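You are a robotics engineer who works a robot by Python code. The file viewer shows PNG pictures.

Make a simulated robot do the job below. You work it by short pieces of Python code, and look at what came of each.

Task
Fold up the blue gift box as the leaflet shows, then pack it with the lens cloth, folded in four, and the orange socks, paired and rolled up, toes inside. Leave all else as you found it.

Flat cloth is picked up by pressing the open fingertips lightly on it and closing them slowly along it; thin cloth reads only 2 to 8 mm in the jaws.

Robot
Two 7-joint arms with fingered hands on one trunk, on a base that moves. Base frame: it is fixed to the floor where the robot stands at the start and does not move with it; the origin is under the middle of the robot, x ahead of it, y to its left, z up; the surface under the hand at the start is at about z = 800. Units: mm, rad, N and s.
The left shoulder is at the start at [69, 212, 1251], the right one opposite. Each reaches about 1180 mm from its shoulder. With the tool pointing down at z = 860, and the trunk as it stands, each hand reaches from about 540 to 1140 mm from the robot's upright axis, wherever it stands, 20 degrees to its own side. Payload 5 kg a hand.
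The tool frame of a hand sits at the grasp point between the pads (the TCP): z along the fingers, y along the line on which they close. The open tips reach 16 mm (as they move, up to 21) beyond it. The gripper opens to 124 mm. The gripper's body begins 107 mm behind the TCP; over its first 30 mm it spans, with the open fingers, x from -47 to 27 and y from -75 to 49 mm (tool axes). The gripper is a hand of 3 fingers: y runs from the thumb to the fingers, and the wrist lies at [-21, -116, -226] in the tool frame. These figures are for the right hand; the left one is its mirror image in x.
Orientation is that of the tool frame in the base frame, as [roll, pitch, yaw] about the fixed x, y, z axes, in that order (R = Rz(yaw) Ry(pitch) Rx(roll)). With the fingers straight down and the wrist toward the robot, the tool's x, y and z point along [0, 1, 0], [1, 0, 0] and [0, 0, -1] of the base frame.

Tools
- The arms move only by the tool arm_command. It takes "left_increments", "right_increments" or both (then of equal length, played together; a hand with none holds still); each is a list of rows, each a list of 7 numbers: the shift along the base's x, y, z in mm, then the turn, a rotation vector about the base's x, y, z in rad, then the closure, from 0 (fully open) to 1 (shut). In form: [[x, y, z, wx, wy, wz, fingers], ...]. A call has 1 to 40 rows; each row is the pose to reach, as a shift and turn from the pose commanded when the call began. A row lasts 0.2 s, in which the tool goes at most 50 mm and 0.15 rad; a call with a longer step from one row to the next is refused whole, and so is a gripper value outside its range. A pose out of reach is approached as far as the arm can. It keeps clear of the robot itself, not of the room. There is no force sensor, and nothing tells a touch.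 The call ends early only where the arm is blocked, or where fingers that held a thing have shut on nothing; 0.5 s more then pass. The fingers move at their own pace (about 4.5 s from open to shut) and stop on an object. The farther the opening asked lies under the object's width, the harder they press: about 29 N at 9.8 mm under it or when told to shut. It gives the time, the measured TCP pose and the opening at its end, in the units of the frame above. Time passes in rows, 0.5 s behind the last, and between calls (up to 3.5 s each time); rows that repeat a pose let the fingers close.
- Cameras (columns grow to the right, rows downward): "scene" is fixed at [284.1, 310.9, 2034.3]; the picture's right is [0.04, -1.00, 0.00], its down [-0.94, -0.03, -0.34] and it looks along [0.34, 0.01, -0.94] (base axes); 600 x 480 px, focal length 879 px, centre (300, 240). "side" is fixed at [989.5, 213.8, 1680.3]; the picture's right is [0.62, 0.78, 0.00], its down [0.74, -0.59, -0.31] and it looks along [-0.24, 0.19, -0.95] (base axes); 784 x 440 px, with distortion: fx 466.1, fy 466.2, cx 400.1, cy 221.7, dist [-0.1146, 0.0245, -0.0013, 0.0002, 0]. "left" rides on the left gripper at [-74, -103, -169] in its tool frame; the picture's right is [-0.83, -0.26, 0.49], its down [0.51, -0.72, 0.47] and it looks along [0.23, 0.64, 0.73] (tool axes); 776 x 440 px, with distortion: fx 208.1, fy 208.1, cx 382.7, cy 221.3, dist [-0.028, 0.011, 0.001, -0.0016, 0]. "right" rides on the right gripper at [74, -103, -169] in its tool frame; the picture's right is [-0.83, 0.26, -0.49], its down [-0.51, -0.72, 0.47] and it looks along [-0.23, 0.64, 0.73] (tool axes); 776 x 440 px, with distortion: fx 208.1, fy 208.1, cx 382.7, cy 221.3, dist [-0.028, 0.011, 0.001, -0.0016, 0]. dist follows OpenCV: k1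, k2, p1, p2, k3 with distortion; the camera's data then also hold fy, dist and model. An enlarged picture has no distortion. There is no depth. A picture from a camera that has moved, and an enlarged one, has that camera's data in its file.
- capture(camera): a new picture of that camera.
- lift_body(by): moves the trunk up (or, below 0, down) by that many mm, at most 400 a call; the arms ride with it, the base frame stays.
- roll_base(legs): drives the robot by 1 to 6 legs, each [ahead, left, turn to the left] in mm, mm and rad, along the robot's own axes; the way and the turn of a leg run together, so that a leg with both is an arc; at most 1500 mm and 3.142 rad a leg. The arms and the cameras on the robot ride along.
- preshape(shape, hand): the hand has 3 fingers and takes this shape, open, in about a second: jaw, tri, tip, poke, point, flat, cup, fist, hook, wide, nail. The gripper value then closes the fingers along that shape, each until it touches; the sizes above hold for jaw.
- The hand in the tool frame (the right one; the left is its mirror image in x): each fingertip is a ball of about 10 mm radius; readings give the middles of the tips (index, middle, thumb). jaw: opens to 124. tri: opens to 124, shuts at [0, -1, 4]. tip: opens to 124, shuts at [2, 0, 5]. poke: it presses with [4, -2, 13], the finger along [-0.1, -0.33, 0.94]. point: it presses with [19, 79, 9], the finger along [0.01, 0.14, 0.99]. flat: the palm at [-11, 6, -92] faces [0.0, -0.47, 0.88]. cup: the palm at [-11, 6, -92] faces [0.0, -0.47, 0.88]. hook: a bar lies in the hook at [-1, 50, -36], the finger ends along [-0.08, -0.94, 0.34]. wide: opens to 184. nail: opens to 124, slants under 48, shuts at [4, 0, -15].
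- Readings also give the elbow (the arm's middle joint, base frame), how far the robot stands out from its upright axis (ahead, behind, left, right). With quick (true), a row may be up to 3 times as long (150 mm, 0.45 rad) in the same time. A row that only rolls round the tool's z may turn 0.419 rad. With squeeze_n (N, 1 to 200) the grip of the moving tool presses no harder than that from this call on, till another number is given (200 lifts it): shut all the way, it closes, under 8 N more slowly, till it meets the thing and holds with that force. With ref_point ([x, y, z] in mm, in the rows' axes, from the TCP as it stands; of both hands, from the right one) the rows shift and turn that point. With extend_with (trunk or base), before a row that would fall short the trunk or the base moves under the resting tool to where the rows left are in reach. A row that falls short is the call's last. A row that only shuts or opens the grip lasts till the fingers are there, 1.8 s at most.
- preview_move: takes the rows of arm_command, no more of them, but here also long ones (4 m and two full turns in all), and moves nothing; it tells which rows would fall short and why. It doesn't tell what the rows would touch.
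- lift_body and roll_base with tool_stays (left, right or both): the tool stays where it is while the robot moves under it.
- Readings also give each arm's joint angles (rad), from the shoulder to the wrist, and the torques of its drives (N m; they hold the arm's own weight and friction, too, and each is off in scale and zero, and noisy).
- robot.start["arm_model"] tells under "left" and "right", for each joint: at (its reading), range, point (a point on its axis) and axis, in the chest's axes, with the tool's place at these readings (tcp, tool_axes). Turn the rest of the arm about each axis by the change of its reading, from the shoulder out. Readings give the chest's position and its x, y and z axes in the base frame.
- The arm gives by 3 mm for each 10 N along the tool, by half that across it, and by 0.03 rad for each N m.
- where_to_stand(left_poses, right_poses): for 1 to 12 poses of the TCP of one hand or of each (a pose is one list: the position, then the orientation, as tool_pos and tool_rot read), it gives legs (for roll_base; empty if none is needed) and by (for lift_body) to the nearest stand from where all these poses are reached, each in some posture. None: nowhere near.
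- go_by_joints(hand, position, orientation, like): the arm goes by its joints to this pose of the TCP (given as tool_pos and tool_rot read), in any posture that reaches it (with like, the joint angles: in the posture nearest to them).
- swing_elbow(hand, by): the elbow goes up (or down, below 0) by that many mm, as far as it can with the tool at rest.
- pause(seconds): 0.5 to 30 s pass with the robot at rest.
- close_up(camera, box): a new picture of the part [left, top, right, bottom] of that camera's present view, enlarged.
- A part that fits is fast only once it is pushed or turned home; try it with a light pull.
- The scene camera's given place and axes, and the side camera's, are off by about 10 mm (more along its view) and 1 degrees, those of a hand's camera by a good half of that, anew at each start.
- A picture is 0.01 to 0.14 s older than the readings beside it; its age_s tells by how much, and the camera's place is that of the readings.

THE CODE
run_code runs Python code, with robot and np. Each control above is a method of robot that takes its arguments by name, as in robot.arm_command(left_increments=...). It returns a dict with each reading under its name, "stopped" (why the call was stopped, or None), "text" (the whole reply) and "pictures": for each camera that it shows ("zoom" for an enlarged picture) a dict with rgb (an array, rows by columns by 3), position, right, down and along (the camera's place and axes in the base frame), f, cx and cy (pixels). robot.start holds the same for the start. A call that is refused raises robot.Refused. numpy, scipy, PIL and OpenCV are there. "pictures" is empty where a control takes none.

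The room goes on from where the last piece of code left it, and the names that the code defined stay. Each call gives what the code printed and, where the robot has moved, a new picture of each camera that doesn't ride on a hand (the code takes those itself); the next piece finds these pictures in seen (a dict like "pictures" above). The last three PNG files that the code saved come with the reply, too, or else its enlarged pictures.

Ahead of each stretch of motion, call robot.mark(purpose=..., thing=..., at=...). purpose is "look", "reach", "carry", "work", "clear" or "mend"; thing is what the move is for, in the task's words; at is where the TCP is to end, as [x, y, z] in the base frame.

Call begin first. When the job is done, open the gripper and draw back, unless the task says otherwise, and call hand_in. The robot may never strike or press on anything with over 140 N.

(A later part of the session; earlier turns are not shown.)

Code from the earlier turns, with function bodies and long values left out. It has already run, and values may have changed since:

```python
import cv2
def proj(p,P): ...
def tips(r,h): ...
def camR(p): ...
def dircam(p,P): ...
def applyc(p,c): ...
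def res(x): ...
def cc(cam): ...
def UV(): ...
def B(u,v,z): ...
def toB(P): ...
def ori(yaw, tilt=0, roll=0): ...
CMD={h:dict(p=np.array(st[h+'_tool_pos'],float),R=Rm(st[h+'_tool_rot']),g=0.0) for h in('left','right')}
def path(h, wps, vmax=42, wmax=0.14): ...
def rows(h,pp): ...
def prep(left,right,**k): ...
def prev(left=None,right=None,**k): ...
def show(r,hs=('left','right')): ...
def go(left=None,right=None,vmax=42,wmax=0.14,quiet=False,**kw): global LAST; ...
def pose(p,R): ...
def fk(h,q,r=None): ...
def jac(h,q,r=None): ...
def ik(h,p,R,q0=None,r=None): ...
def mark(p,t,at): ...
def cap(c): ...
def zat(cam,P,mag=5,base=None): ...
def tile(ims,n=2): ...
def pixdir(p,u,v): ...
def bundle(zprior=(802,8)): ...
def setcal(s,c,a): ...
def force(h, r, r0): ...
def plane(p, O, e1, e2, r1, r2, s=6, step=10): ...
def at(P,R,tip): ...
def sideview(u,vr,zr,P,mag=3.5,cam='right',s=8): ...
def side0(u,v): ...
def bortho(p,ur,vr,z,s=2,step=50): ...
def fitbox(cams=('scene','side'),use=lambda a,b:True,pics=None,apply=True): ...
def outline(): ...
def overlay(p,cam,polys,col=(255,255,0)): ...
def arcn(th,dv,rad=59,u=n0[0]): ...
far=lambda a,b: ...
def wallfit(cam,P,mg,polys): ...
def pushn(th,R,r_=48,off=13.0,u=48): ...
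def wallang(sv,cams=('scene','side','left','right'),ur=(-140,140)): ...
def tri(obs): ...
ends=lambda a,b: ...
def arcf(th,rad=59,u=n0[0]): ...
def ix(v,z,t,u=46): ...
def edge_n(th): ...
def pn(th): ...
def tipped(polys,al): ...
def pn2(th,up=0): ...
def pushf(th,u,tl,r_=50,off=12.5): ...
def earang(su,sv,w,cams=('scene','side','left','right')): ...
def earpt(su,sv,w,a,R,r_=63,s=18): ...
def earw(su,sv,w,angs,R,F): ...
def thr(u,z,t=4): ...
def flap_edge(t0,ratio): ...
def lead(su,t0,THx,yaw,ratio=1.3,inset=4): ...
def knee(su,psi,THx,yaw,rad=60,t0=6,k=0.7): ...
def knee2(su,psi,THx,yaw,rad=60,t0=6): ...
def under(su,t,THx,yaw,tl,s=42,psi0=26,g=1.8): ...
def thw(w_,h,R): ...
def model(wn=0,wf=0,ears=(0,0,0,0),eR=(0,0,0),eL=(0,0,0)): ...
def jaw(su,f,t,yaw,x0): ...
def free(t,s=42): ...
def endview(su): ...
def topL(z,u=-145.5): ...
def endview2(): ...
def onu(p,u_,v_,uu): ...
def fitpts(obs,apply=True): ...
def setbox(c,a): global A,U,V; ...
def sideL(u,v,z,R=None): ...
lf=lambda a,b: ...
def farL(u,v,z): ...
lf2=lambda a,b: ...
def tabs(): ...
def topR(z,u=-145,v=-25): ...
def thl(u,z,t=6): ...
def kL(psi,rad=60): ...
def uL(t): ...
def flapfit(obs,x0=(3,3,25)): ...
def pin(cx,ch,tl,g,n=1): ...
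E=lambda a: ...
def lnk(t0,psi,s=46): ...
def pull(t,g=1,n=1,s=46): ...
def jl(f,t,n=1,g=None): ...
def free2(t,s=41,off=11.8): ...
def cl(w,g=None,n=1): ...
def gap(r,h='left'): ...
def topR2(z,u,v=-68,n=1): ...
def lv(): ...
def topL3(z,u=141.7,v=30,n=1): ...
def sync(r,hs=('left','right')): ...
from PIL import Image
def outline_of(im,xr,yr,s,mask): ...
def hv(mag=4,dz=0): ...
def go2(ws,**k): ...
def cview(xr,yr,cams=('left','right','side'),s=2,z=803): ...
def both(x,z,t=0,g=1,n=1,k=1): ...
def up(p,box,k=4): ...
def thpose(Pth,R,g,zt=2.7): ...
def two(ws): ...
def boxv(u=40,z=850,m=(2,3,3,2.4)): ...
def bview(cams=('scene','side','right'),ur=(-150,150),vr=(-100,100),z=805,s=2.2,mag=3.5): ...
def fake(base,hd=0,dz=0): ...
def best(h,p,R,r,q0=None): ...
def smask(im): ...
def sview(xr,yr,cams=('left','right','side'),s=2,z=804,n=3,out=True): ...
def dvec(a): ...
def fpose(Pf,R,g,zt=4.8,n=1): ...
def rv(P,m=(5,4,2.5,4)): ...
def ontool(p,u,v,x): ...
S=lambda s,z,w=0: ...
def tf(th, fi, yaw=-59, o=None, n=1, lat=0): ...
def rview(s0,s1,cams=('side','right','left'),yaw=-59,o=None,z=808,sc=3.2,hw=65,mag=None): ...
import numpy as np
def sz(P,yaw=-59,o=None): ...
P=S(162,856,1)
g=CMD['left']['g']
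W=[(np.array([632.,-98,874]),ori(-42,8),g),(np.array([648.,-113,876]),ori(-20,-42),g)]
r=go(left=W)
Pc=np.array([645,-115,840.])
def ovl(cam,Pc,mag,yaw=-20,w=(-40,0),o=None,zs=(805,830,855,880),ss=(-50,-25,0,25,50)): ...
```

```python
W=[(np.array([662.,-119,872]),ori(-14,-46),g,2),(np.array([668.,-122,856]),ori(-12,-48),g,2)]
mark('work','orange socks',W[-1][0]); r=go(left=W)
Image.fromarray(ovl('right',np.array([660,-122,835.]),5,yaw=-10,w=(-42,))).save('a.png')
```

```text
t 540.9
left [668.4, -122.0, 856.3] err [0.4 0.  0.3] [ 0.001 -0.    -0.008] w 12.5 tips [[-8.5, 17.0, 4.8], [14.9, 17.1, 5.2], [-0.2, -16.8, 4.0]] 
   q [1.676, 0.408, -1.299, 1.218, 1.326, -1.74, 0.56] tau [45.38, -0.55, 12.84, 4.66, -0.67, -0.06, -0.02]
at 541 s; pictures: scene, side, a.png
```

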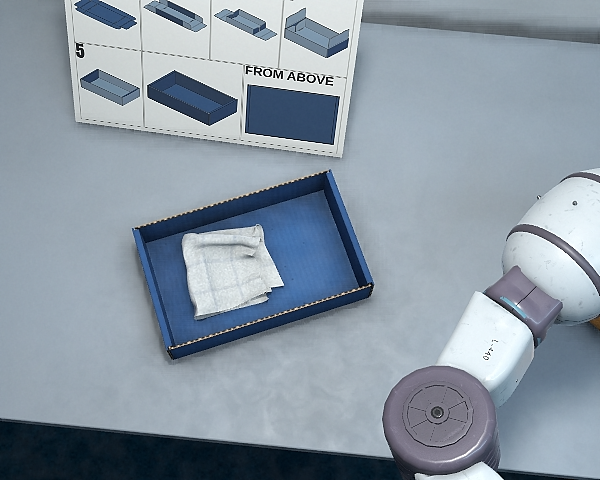

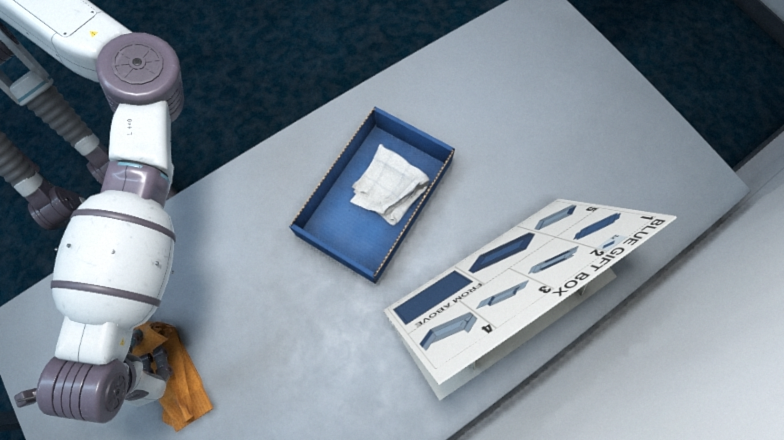

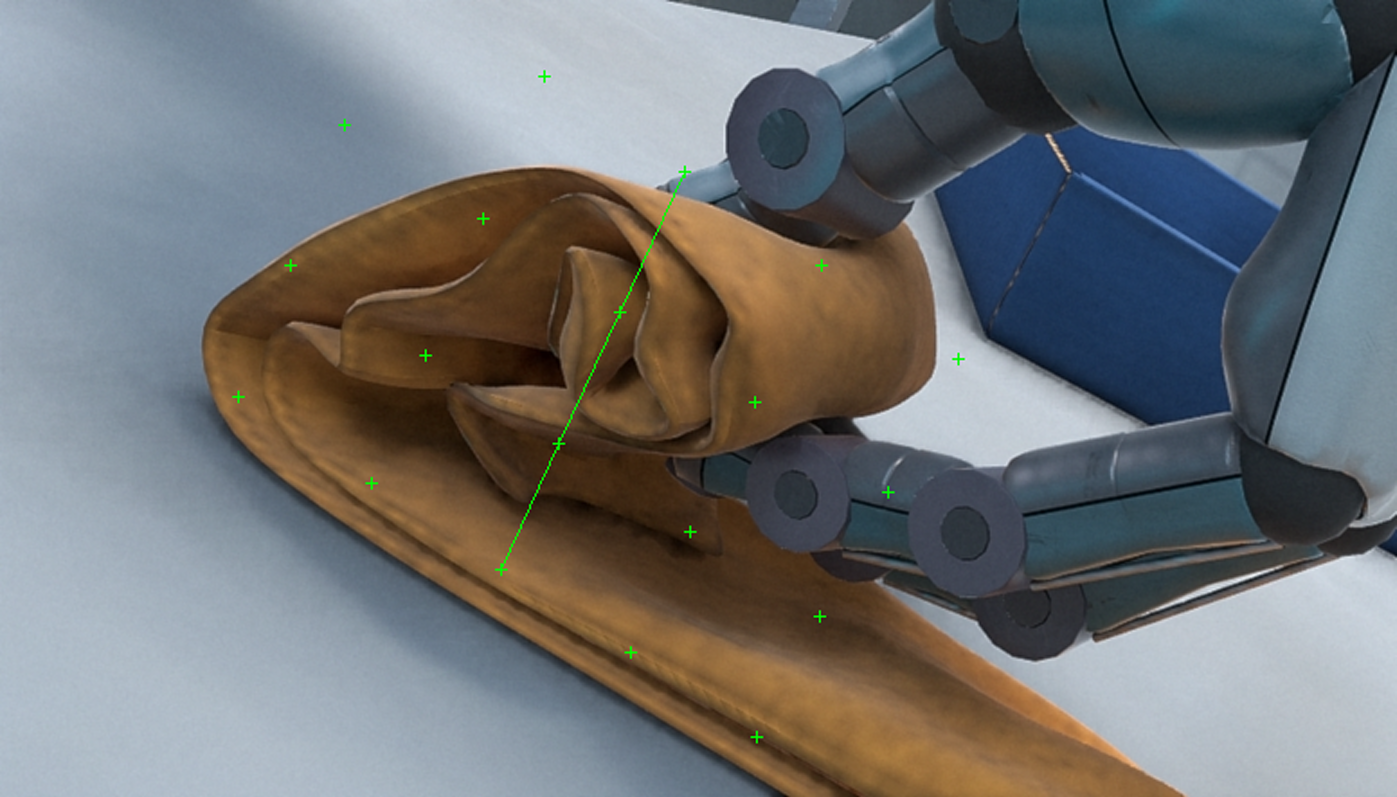

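```python
def O(x,y,yaw): return np.array([x,y,0.])-x*dvec(yaw)
o2=O(668,-123,-8)
W=[(np.array([673.,-123.5,843]),ori(-9,-48),g,2), tf((668,850),(697,824),-8,o2,n=2), tf((682,843),(724,825),-8,o2,n=2), tf((676,866),(730,852),-8,o2,n=1), tf((640,870),(712,868),-8,o2,n=3)]
for w in W: print(np.round(w[0]),round(w[2],2),round(np.degrees(np.arcsin(w[1][2,1]))))
mark('work','orange socks',W[-1][0]); r=go(left=W)
Pc=np.array([670,-123,820.])
Image.fromarray(ovl('right',Pc,5,yaw=-8,w=(-42,))).save('a.png')
sview((570,860),(-220,-30),('side','left','right'),s=2.5,z=810,out=False).save('b.png')
```

```text
[ 673. -124.  843.] 0.85 -48
[ 685. -125.  840.] 0.85 -39
[ 704. -128.  838.] 0.79 -21
[ 704. -128.  863.] 0.71 -13
[ 676. -124.  873.] 0.58 0
t 543.9
left [676.8, -124.6, 872.8] err [ 0.9 -0.5 -0.2] [ 0.002  0.001 -0.003] w 47.8 tips [[-8.8, 35.7, 5.4], [16.2, 35.8, 5.4], [0.8, -35.6, 3.9]] 
   q [1.55, 0.717, -1.288, 1.883, 0.679, -1.278, 1.025] tau [36.22, 2.89, 15.17, 5.21, -1.78, 0.73, -0.03]
at 544 s; pictures: scene, side, a.png, b.png
```

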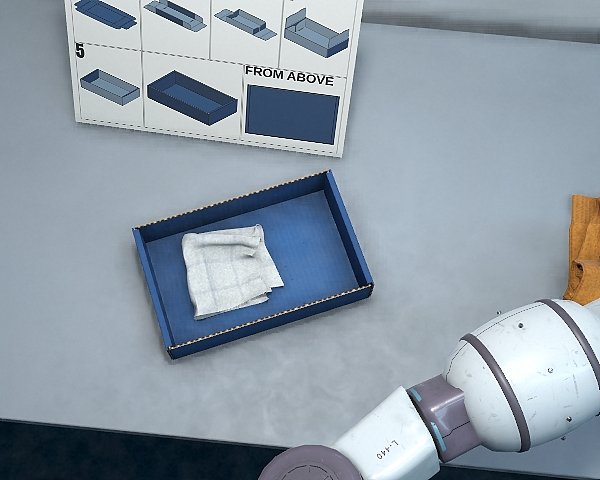

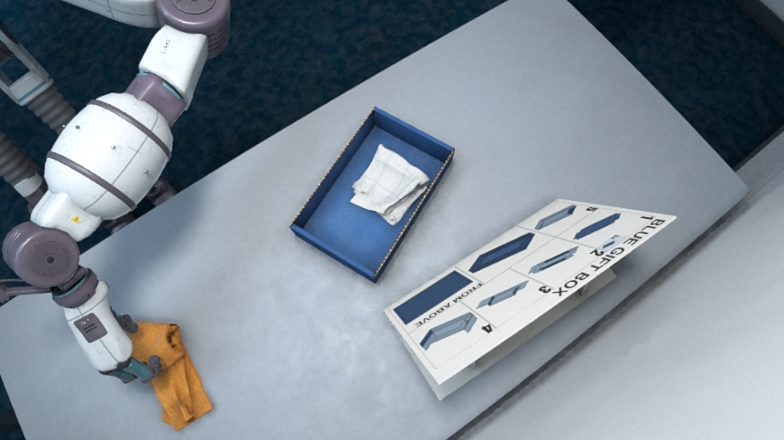

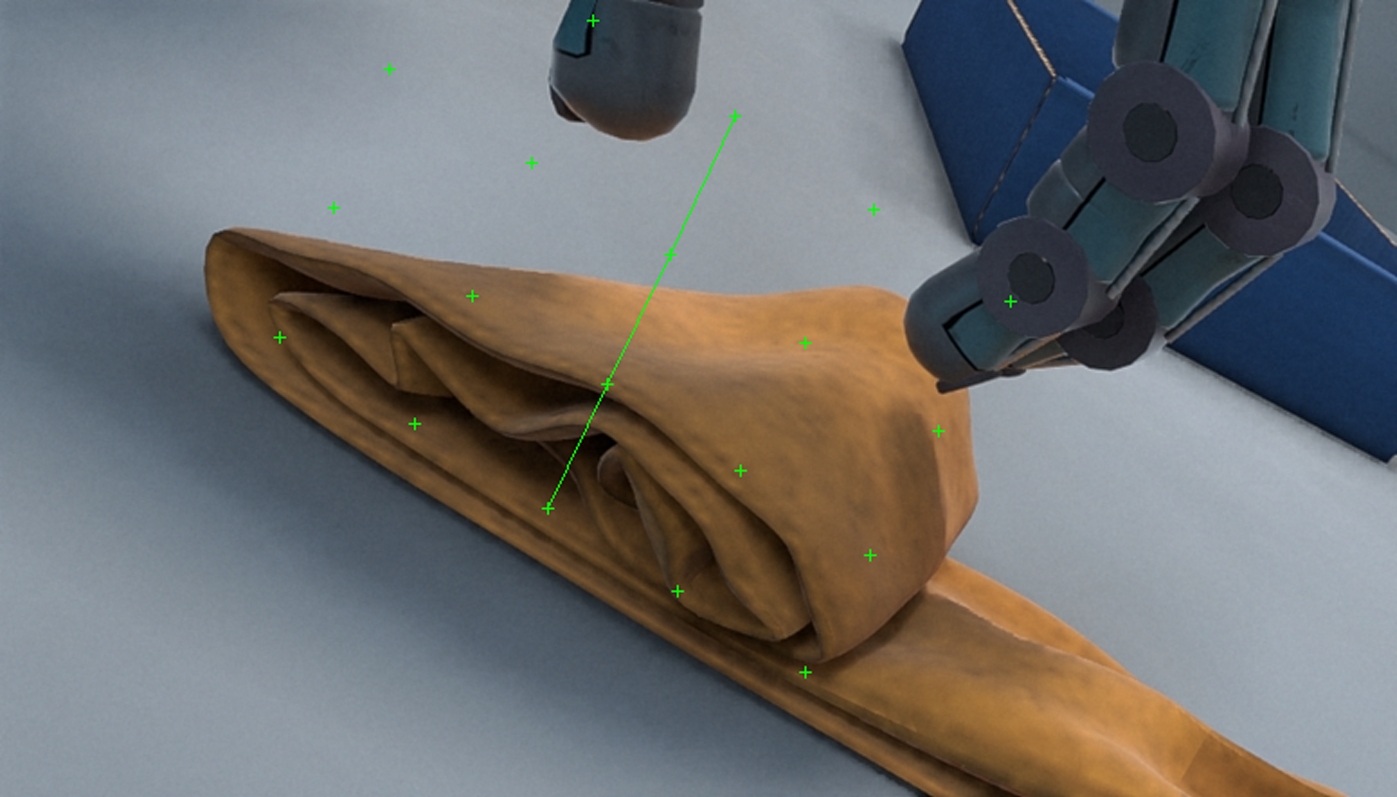

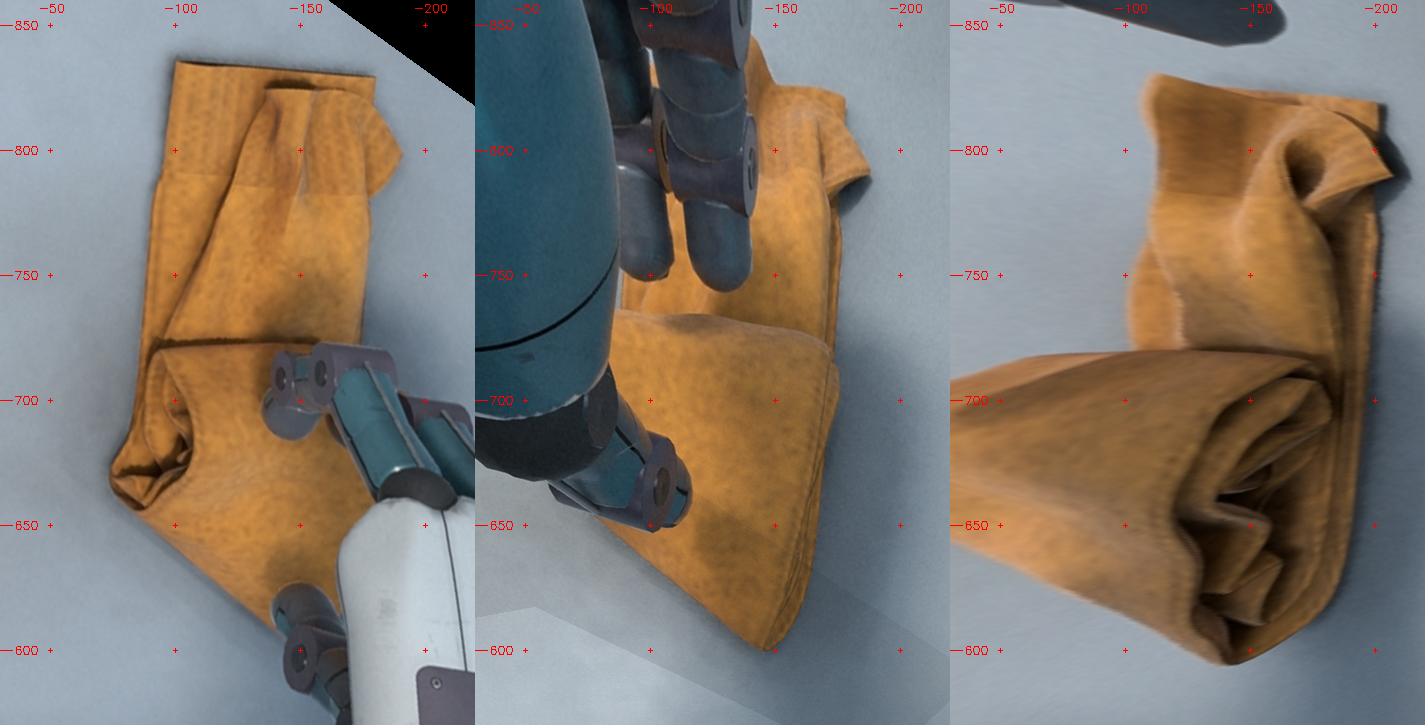

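```python
o3=O(592,-129,-12)
W=[tf((592,845),(648,852),-12,o3,n=2),tf((591,812),(646,821),-12,o3,n=2)]
mark('reach','orange socks',W[-1][0]); r=go(left=W,quiet=True); print(tips(r,'left').round(1))
Pc=np.array([635,-135,820.])
a=[zat('right',Pc,5),zat('left',Pc,2.5)]
tile(a).save('a.png')
```

```text
[[ 641.2 -147.9  822.3]
 [ 649.1 -125.5  822.6]
 [ 592.4 -128.9  814.1]]
at 546 s; pictures: scene, side, a.png
```

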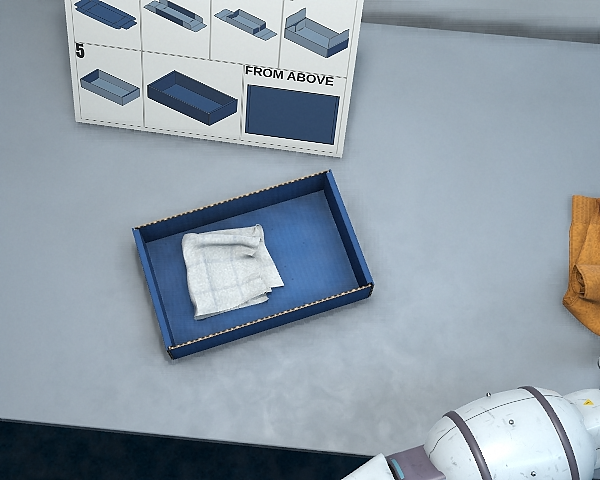

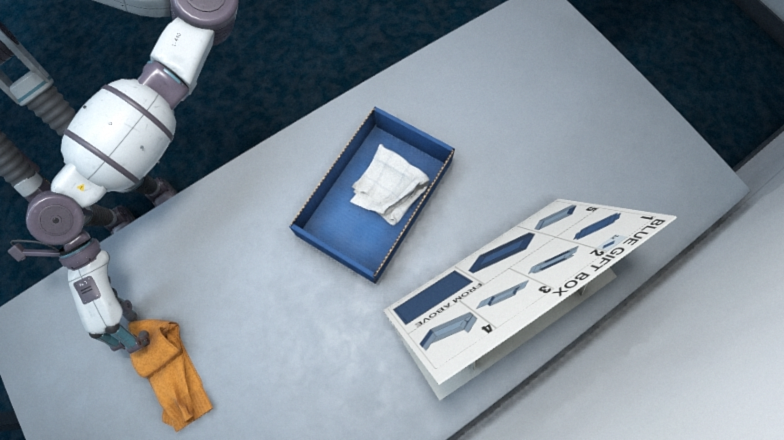

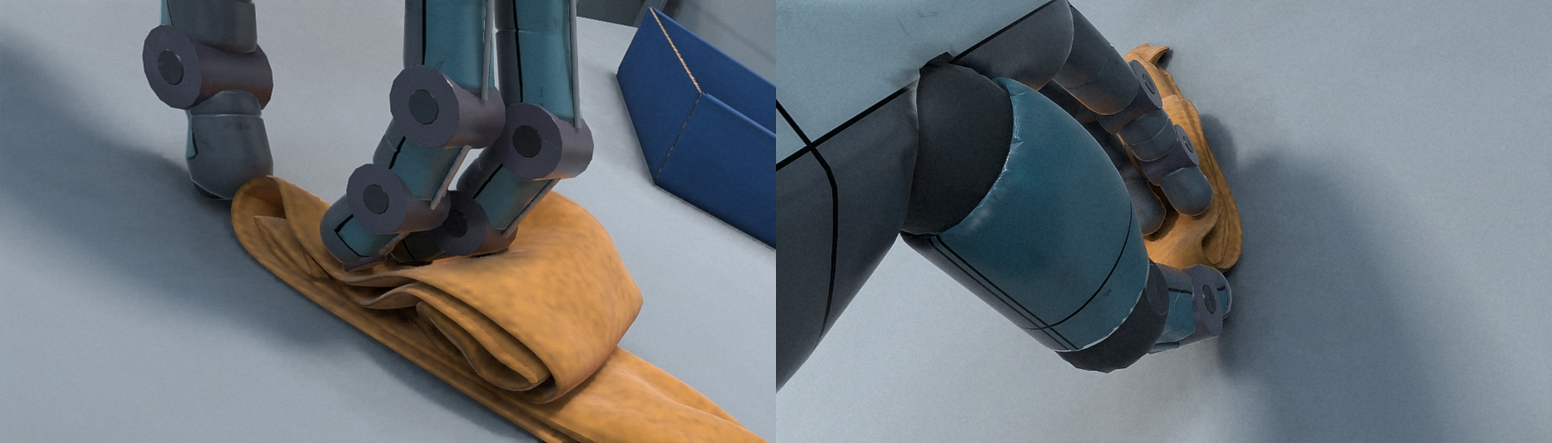

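```python
w1=tf((620,811),(643,820.5),-12,o3,n=6)
W=[w1,(w1[0]+2*dvec(-12),w1[1],1.0,1),(w1[0]+2*dvec(-12),w1[1],1.0,1)]
print(w1[0],w1[2],np.degrees(np.arcsin(w1[1][2,1])))
mark('work','orange socks',W[-1][0]); r=go(left=W,quiet=True,squeeze_n=15); print(r['left_width'],tips(r,'left').round(1))
a=[zat('right',Pc,5),zat('left',Pc,2.5)]
tile(a).save('a.png')
```

```text
[ 628.886 -136.84   819.327] 0.9606069816430758 26.58715780130804
9.9 [[ 641.8 -148.4  821.8]
 [ 645.6 -124.7  822.8]
 [ 622.7 -137.6  815.3]]
at 548 s; pictures: scene, side, a.png
```

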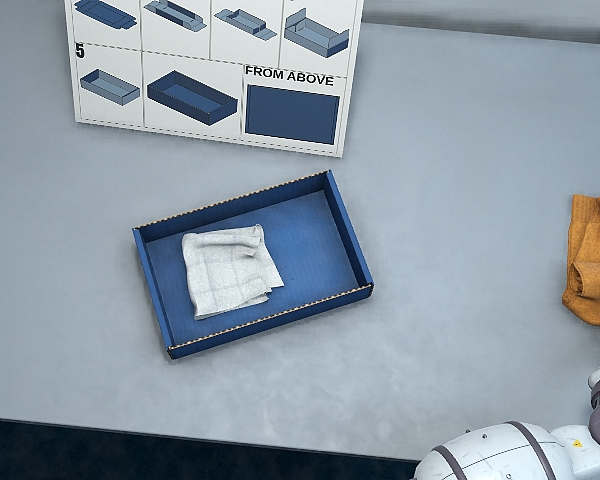

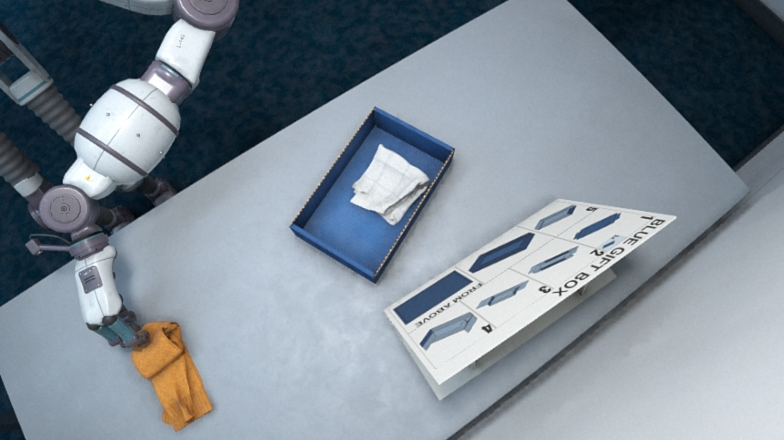

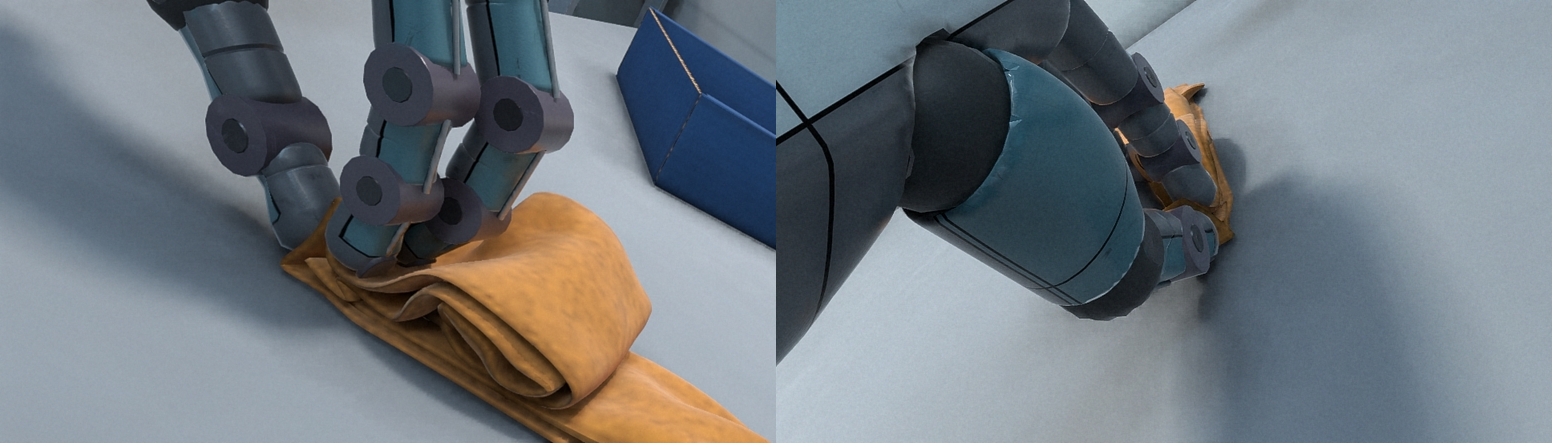

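```python
W=[(np.array([643.,-138,842]),ori(-11,5),1.0),(np.array([678.,-139,856]),ori(-8,-35),1.0)]
mark('work','orange socks',W[-1][0]); r=go(left=W,quiet=True); print(r['left_width'],tips(r,'left').round(1))
Pc=np.array([680,-130,825.])
tile([zat('right',Pc,5),zat('left',Pc,2.5),zat('side',Pc,5),zat('scene',Pc,5)]).save('a.png')
```

```text
5.2 [[ 683.4 -148.2  847.5]
 [ 685.6 -125.4  849.2]
 [ 670.  -139.1  860. ]]
at 550 s; pictures: scene, side, a.png
```

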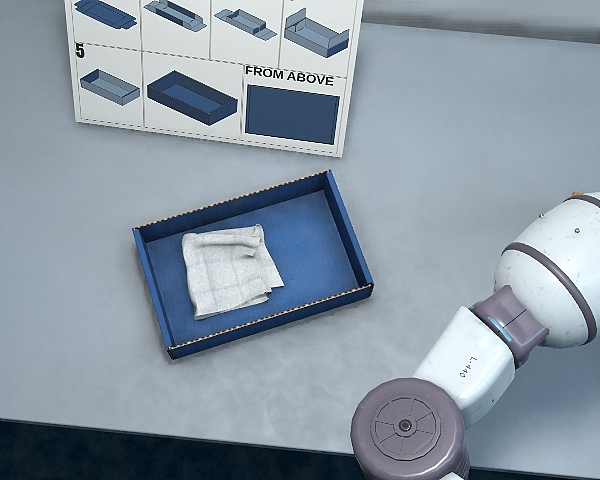

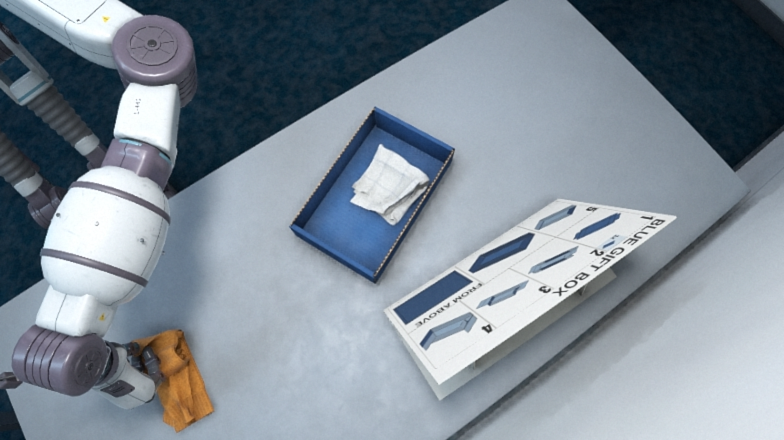

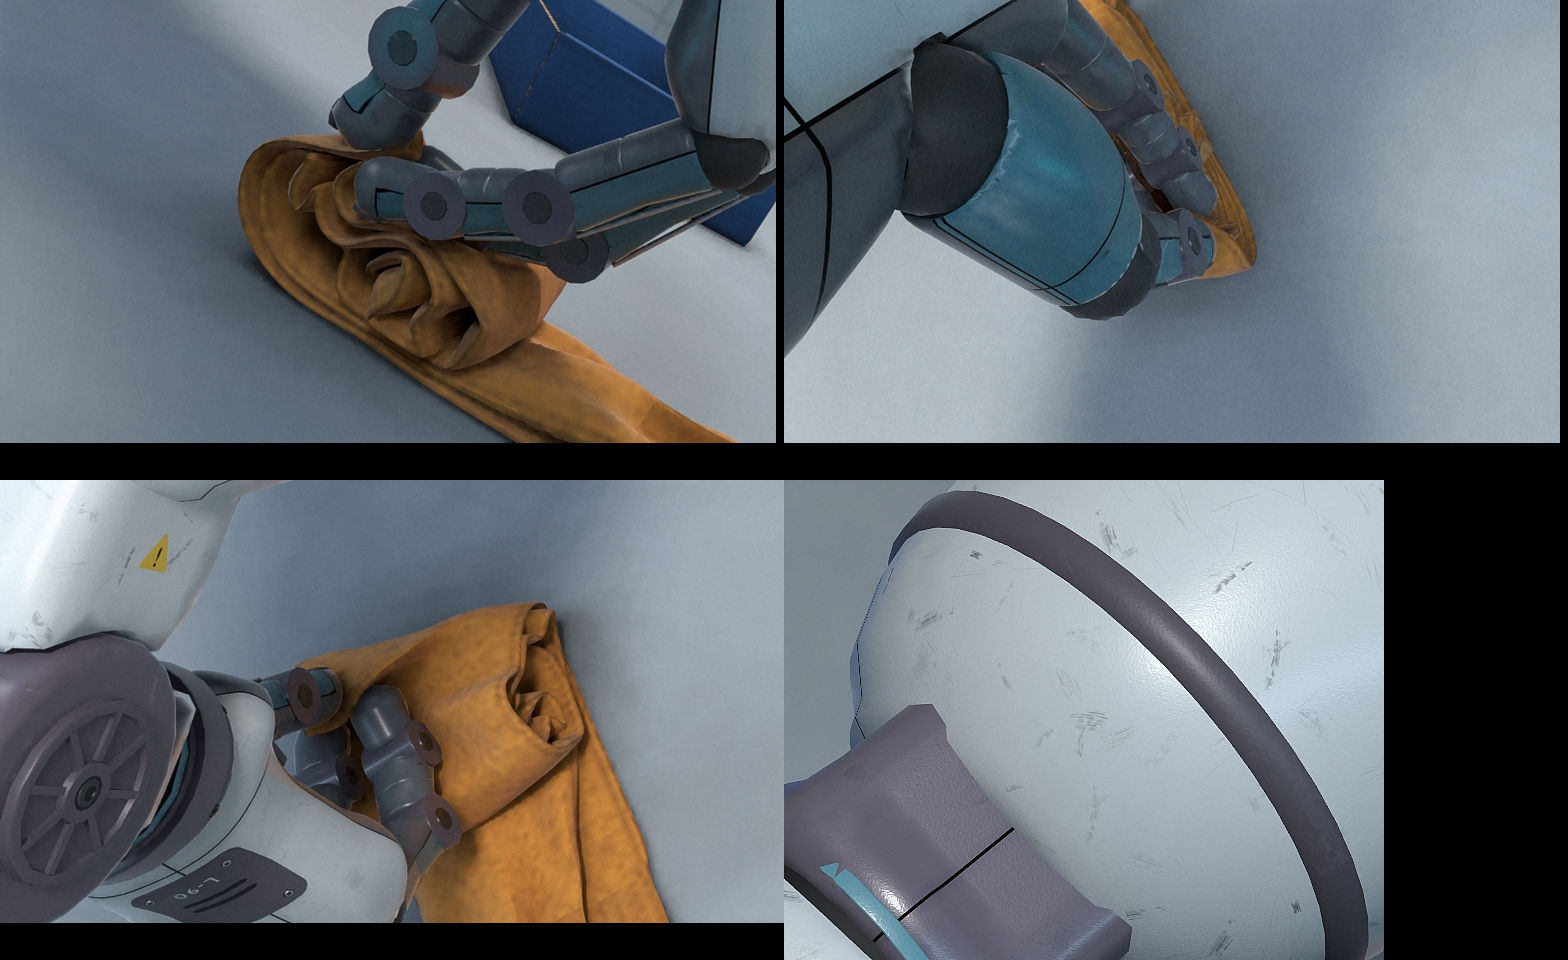

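```python
o4=O(703,-141,-6)
W=[(np.array([706.,-141,859]),ori(-6,-38),1.0,2), tf((705,853),(738,843),-6,o4,n=3), tf((706,851),(752,843),-6,o4,n=2), tf((698,872),(752,862),-6,o4,n=1)]
mark('work','orange socks',W[-1][0]); r=go(left=W,quiet=True); print(r['left_width'],tips(r,'left').round(1))
Pc=np.array([695,-128,820.])
Image.fromarray(ovl('right',Pc,5,yaw=-6,w=(-42,))).save('a.png')
sview((600,860),(-220,-30),('side','left','right'),s=2.5,z=815,out=False).save('b.png')
```

```text
34.2 [[ 750.8 -155.6  862.9]
 [ 755.4 -130.7  862.5]
 [ 698.1 -140.8  872.8]]
at 553 s; pictures: scene, side, a.png, b.png
```

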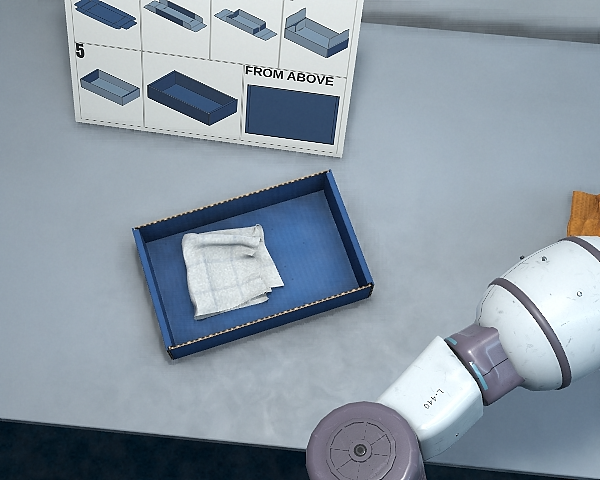

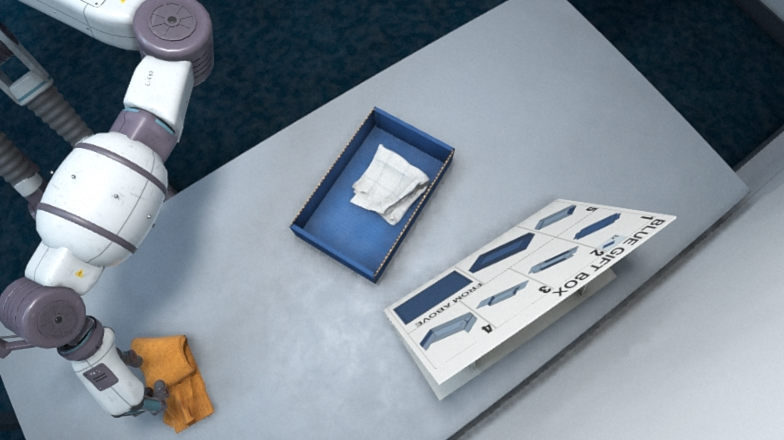

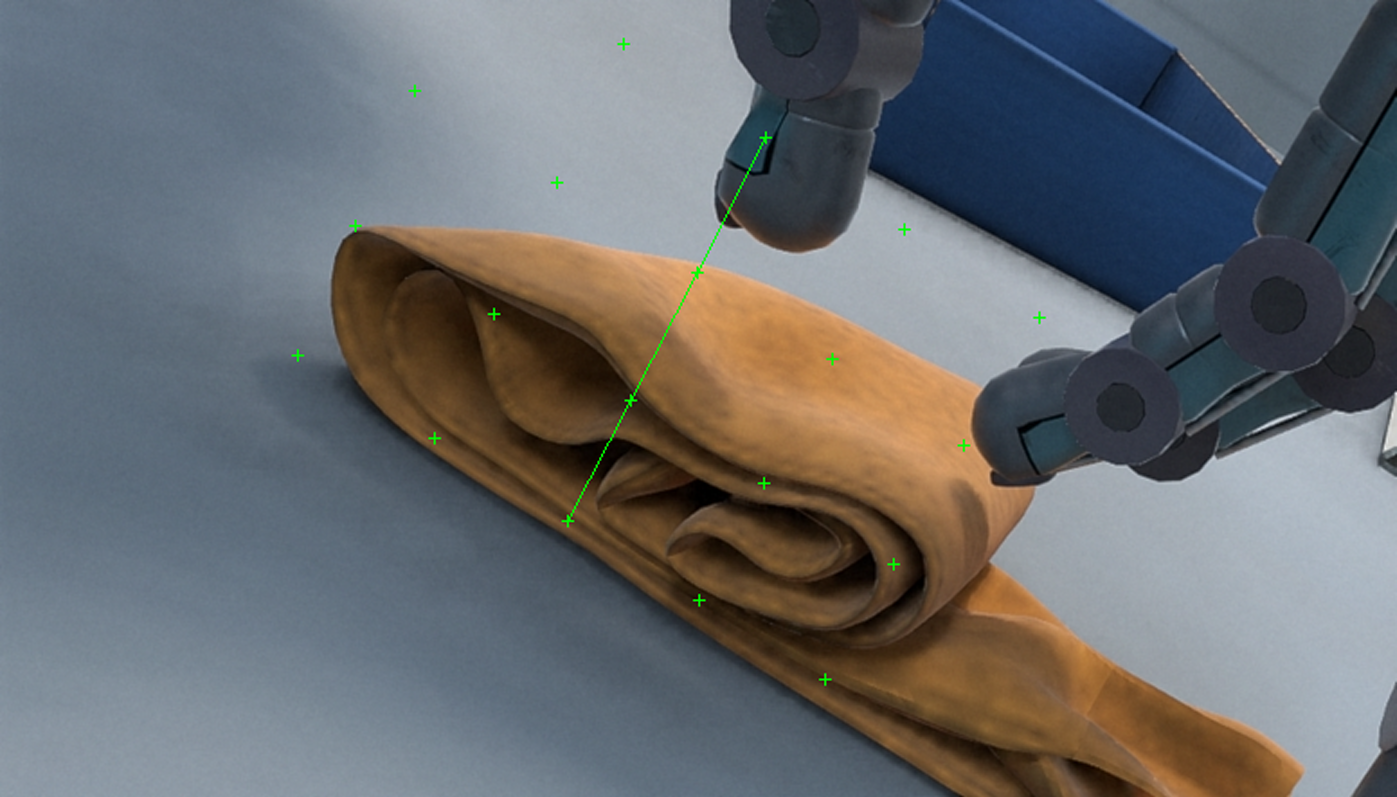

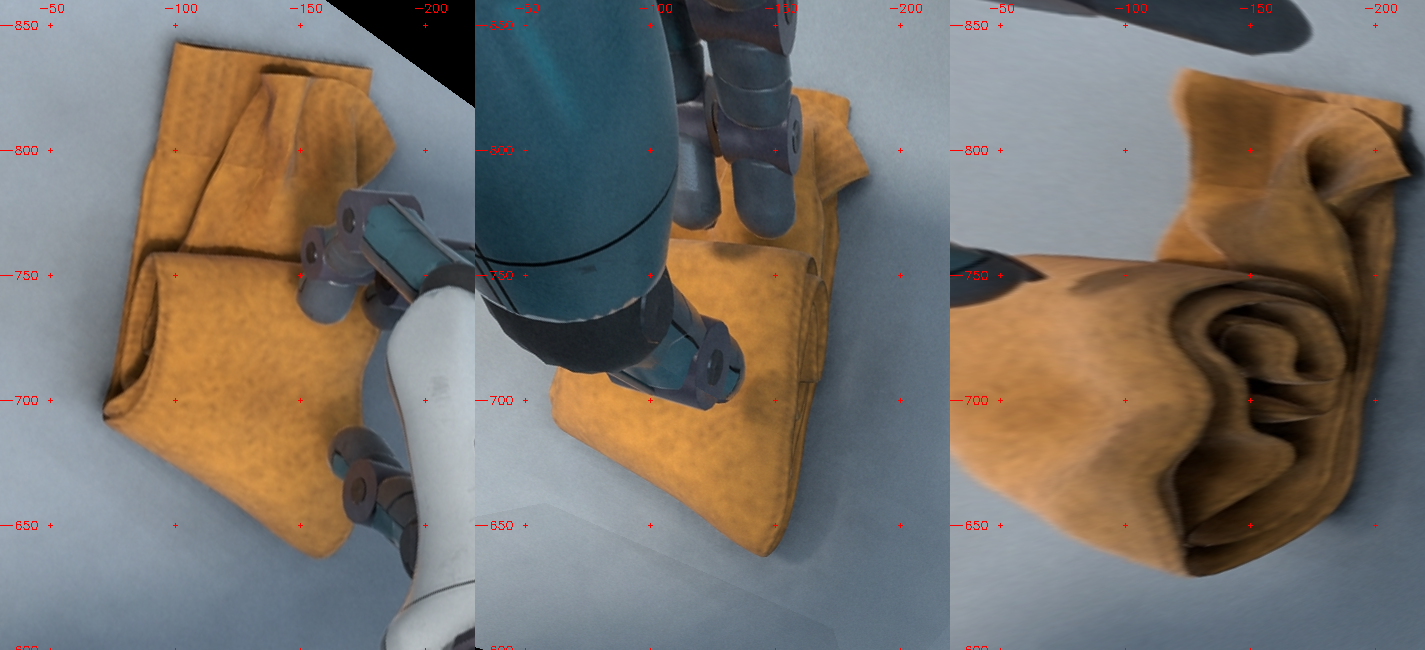

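```python
o5=O(628,-126,-8)
W=[tf((650,868),(725,868),-8,o5,n=2),tf((626,845),(713,858),-8,o5,n=2),tf((626,814),(713,840),-8,o5,n=3)]
mark('reach','orange socks',W[-1][0]); r=go(left=W,quiet=True); print(tips(r,'left').round(1))
Pc=np.array([690,-128,822.])
a=[zat('right',Pc,5)]
W=[tf((662,816),(714,840),-8,o5,n=6),tf((680,828),(715,841),-8,o5,n=4)]
mark('work','orange socks',W[-1][0]); r=go(left=W,quiet=True); print(r['left_width'],tips(r,'left').round(1))
tile(a+[zat('right',Pc,5),zat('side',Pc,5),zat('left',Pc,2.5)]).save('a.png')
```

```text
[[ 711.5 -146.1  841.4]
 [ 715.2 -122.3  841.6]
 [ 627.3 -125.2  815.5]]
18.8 [[ 713.  -147.1  841.2]
 [ 717.  -121.6  840.5]
 [ 677.9 -132.6  827. ]]
at 558 s; pictures: scene, side, a.png
```

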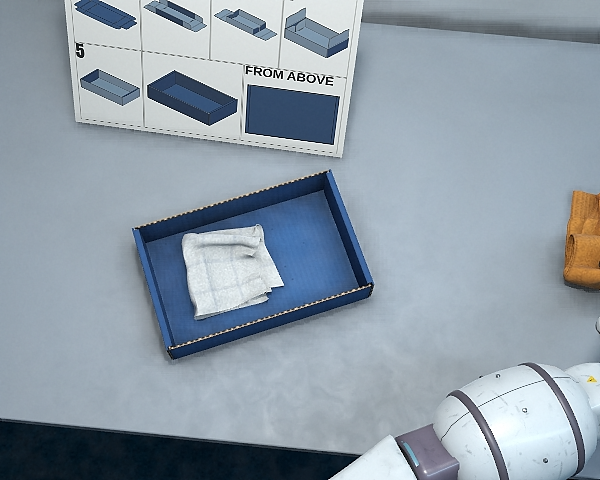

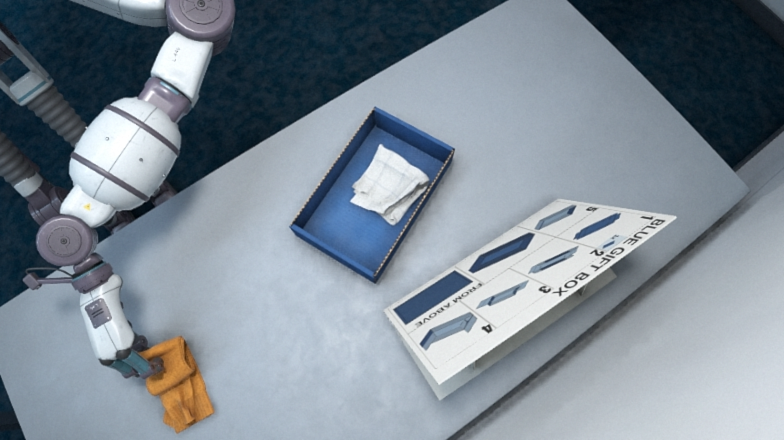

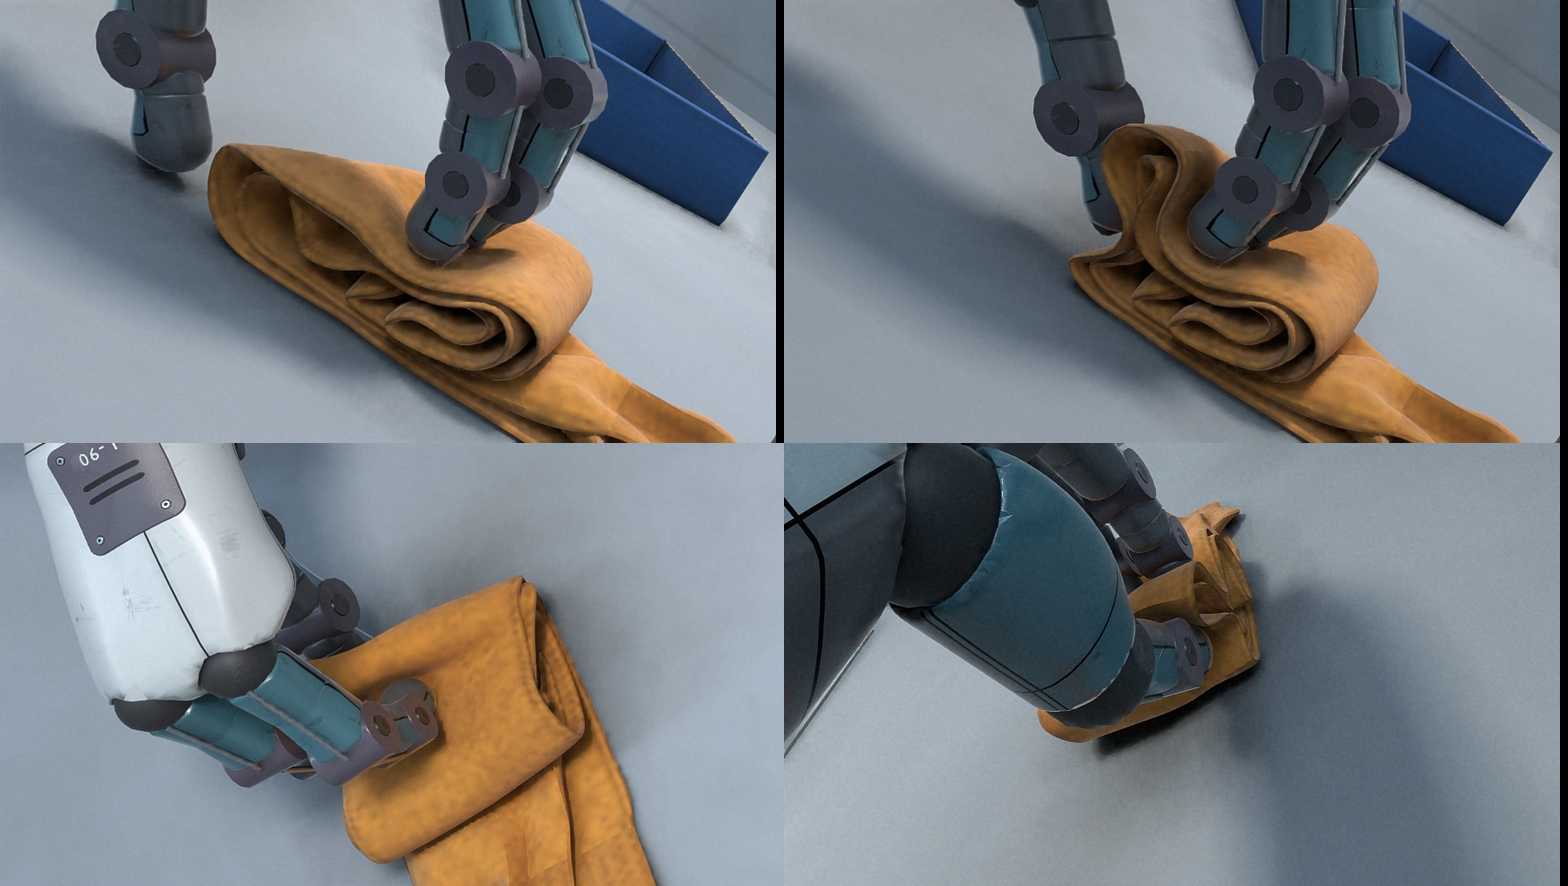

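```python
w1=tf((693,838),(716,843),-8,o5,n=3)
W=[w1,(w1[0]+[1,0,1],w1[1],1.0,2),(np.array([714.,-138,864]),ori(-8,0),1.0,2),(np.array([752.,-141,864]),ori(-6,-28),1.0)]
mark('work','orange socks',W[-1][0]); r=go(left=W,quiet=True,squeeze_n=12); print(r['left_width'],tips(r,'left').round(1))
Pc=np.array([735,-130,825.])
Image.fromarray(ovl('right',Pc,5,yaw=-6,w=(-40,))).save('a.png')
tile([zat('side',Pc,5),zat('left',Pc,2.5)]).save('b.png')
```

```text
5.8 [[ 758.6 -150.5  856.9]
 [ 761.5 -126.9  856.6]
 [ 738.8 -139.   869.9]]
at 561 s; pictures: scene, side, a.png, b.png
```

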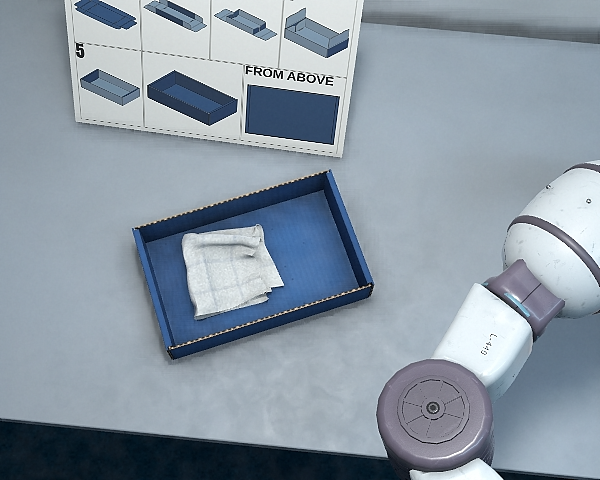

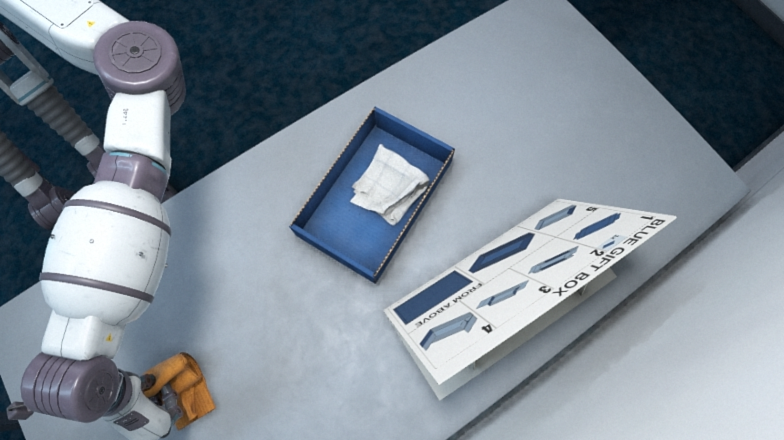

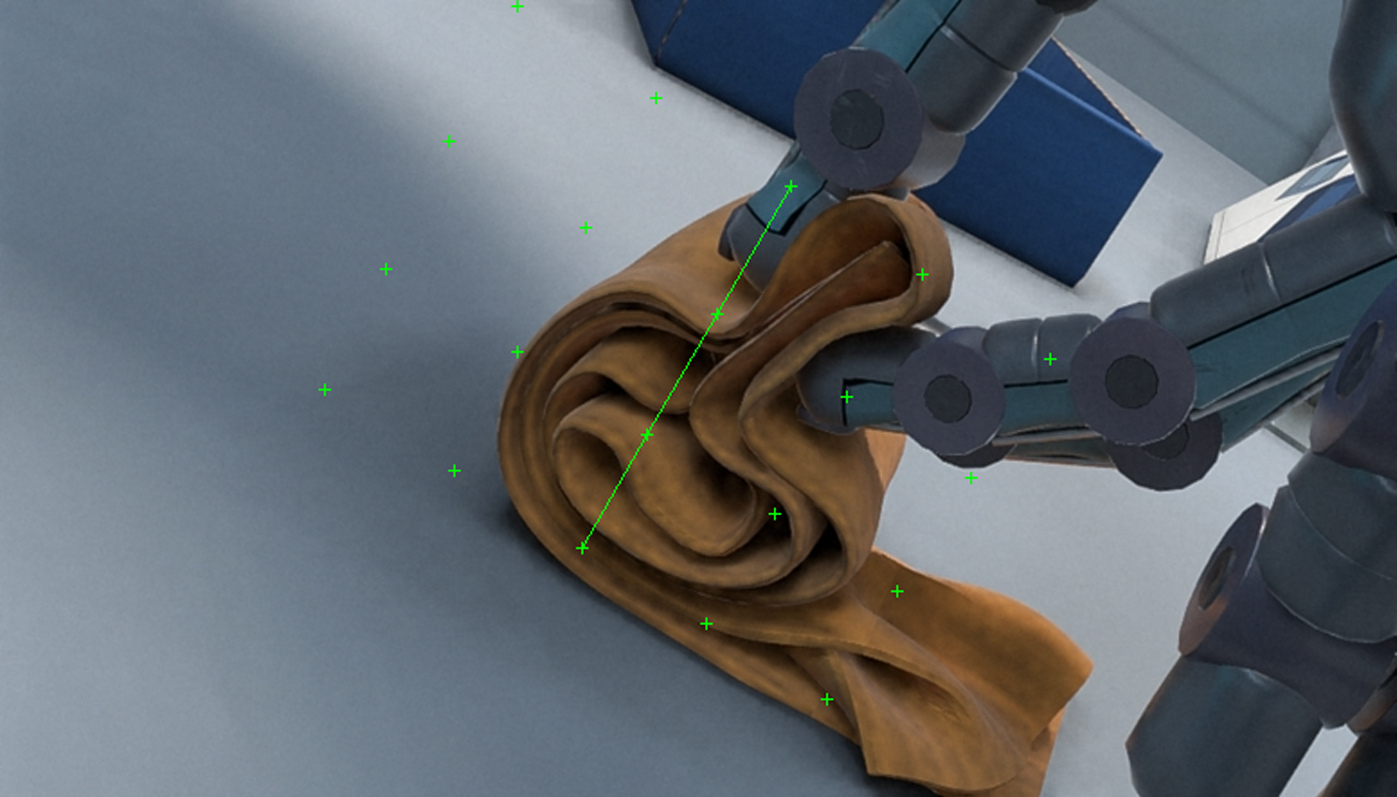

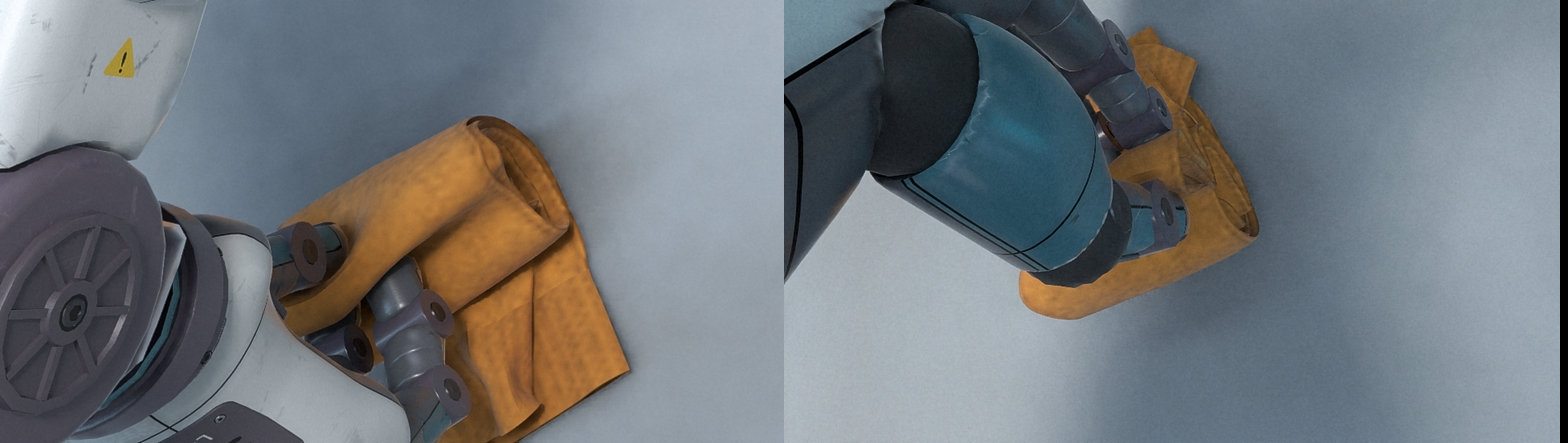

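```python
o6=O(752,-140,-6)
W=[(np.array([765.,-142,862]),ori(-6,-40),1.0,2), tf((763,862),(796,848),-6,o6,n=3), tf((764,862),(812,856),-6,o6,n=3), tf((745,884),(806,888),-6,o6,n=2,lat=6)]
prev(left=W)
mark('work','orange socks',W[-1][0]); r=go(left=W,quiet=True); print(r['left_width'],tips(r,'left').round(1))
Pc=np.array([750,-130,825.])
Image.fromarray(ovl('right',Pc,5,yaw=-6,w=(-40,))).save('a.png')
sview((660,870),(-220,-30),('side','left','scene'),s=2.5,z=820,out=False).save('b.png')
```

```text
10 rows: every row is in reach
left fingertips at the last pose, as now bent (base frame): [[785.0, -146.0, 887.0], [788.0, -122.0, 887.0], [762.0, -135.0, 886.0]]
38.3 [[ 803.9 -148.   889.1]
 [ 806.4 -123.1  888.7]
 [ 744.7 -131.7  884.2]]
at 564 s; pictures: scene, side, a.png, b.png
```

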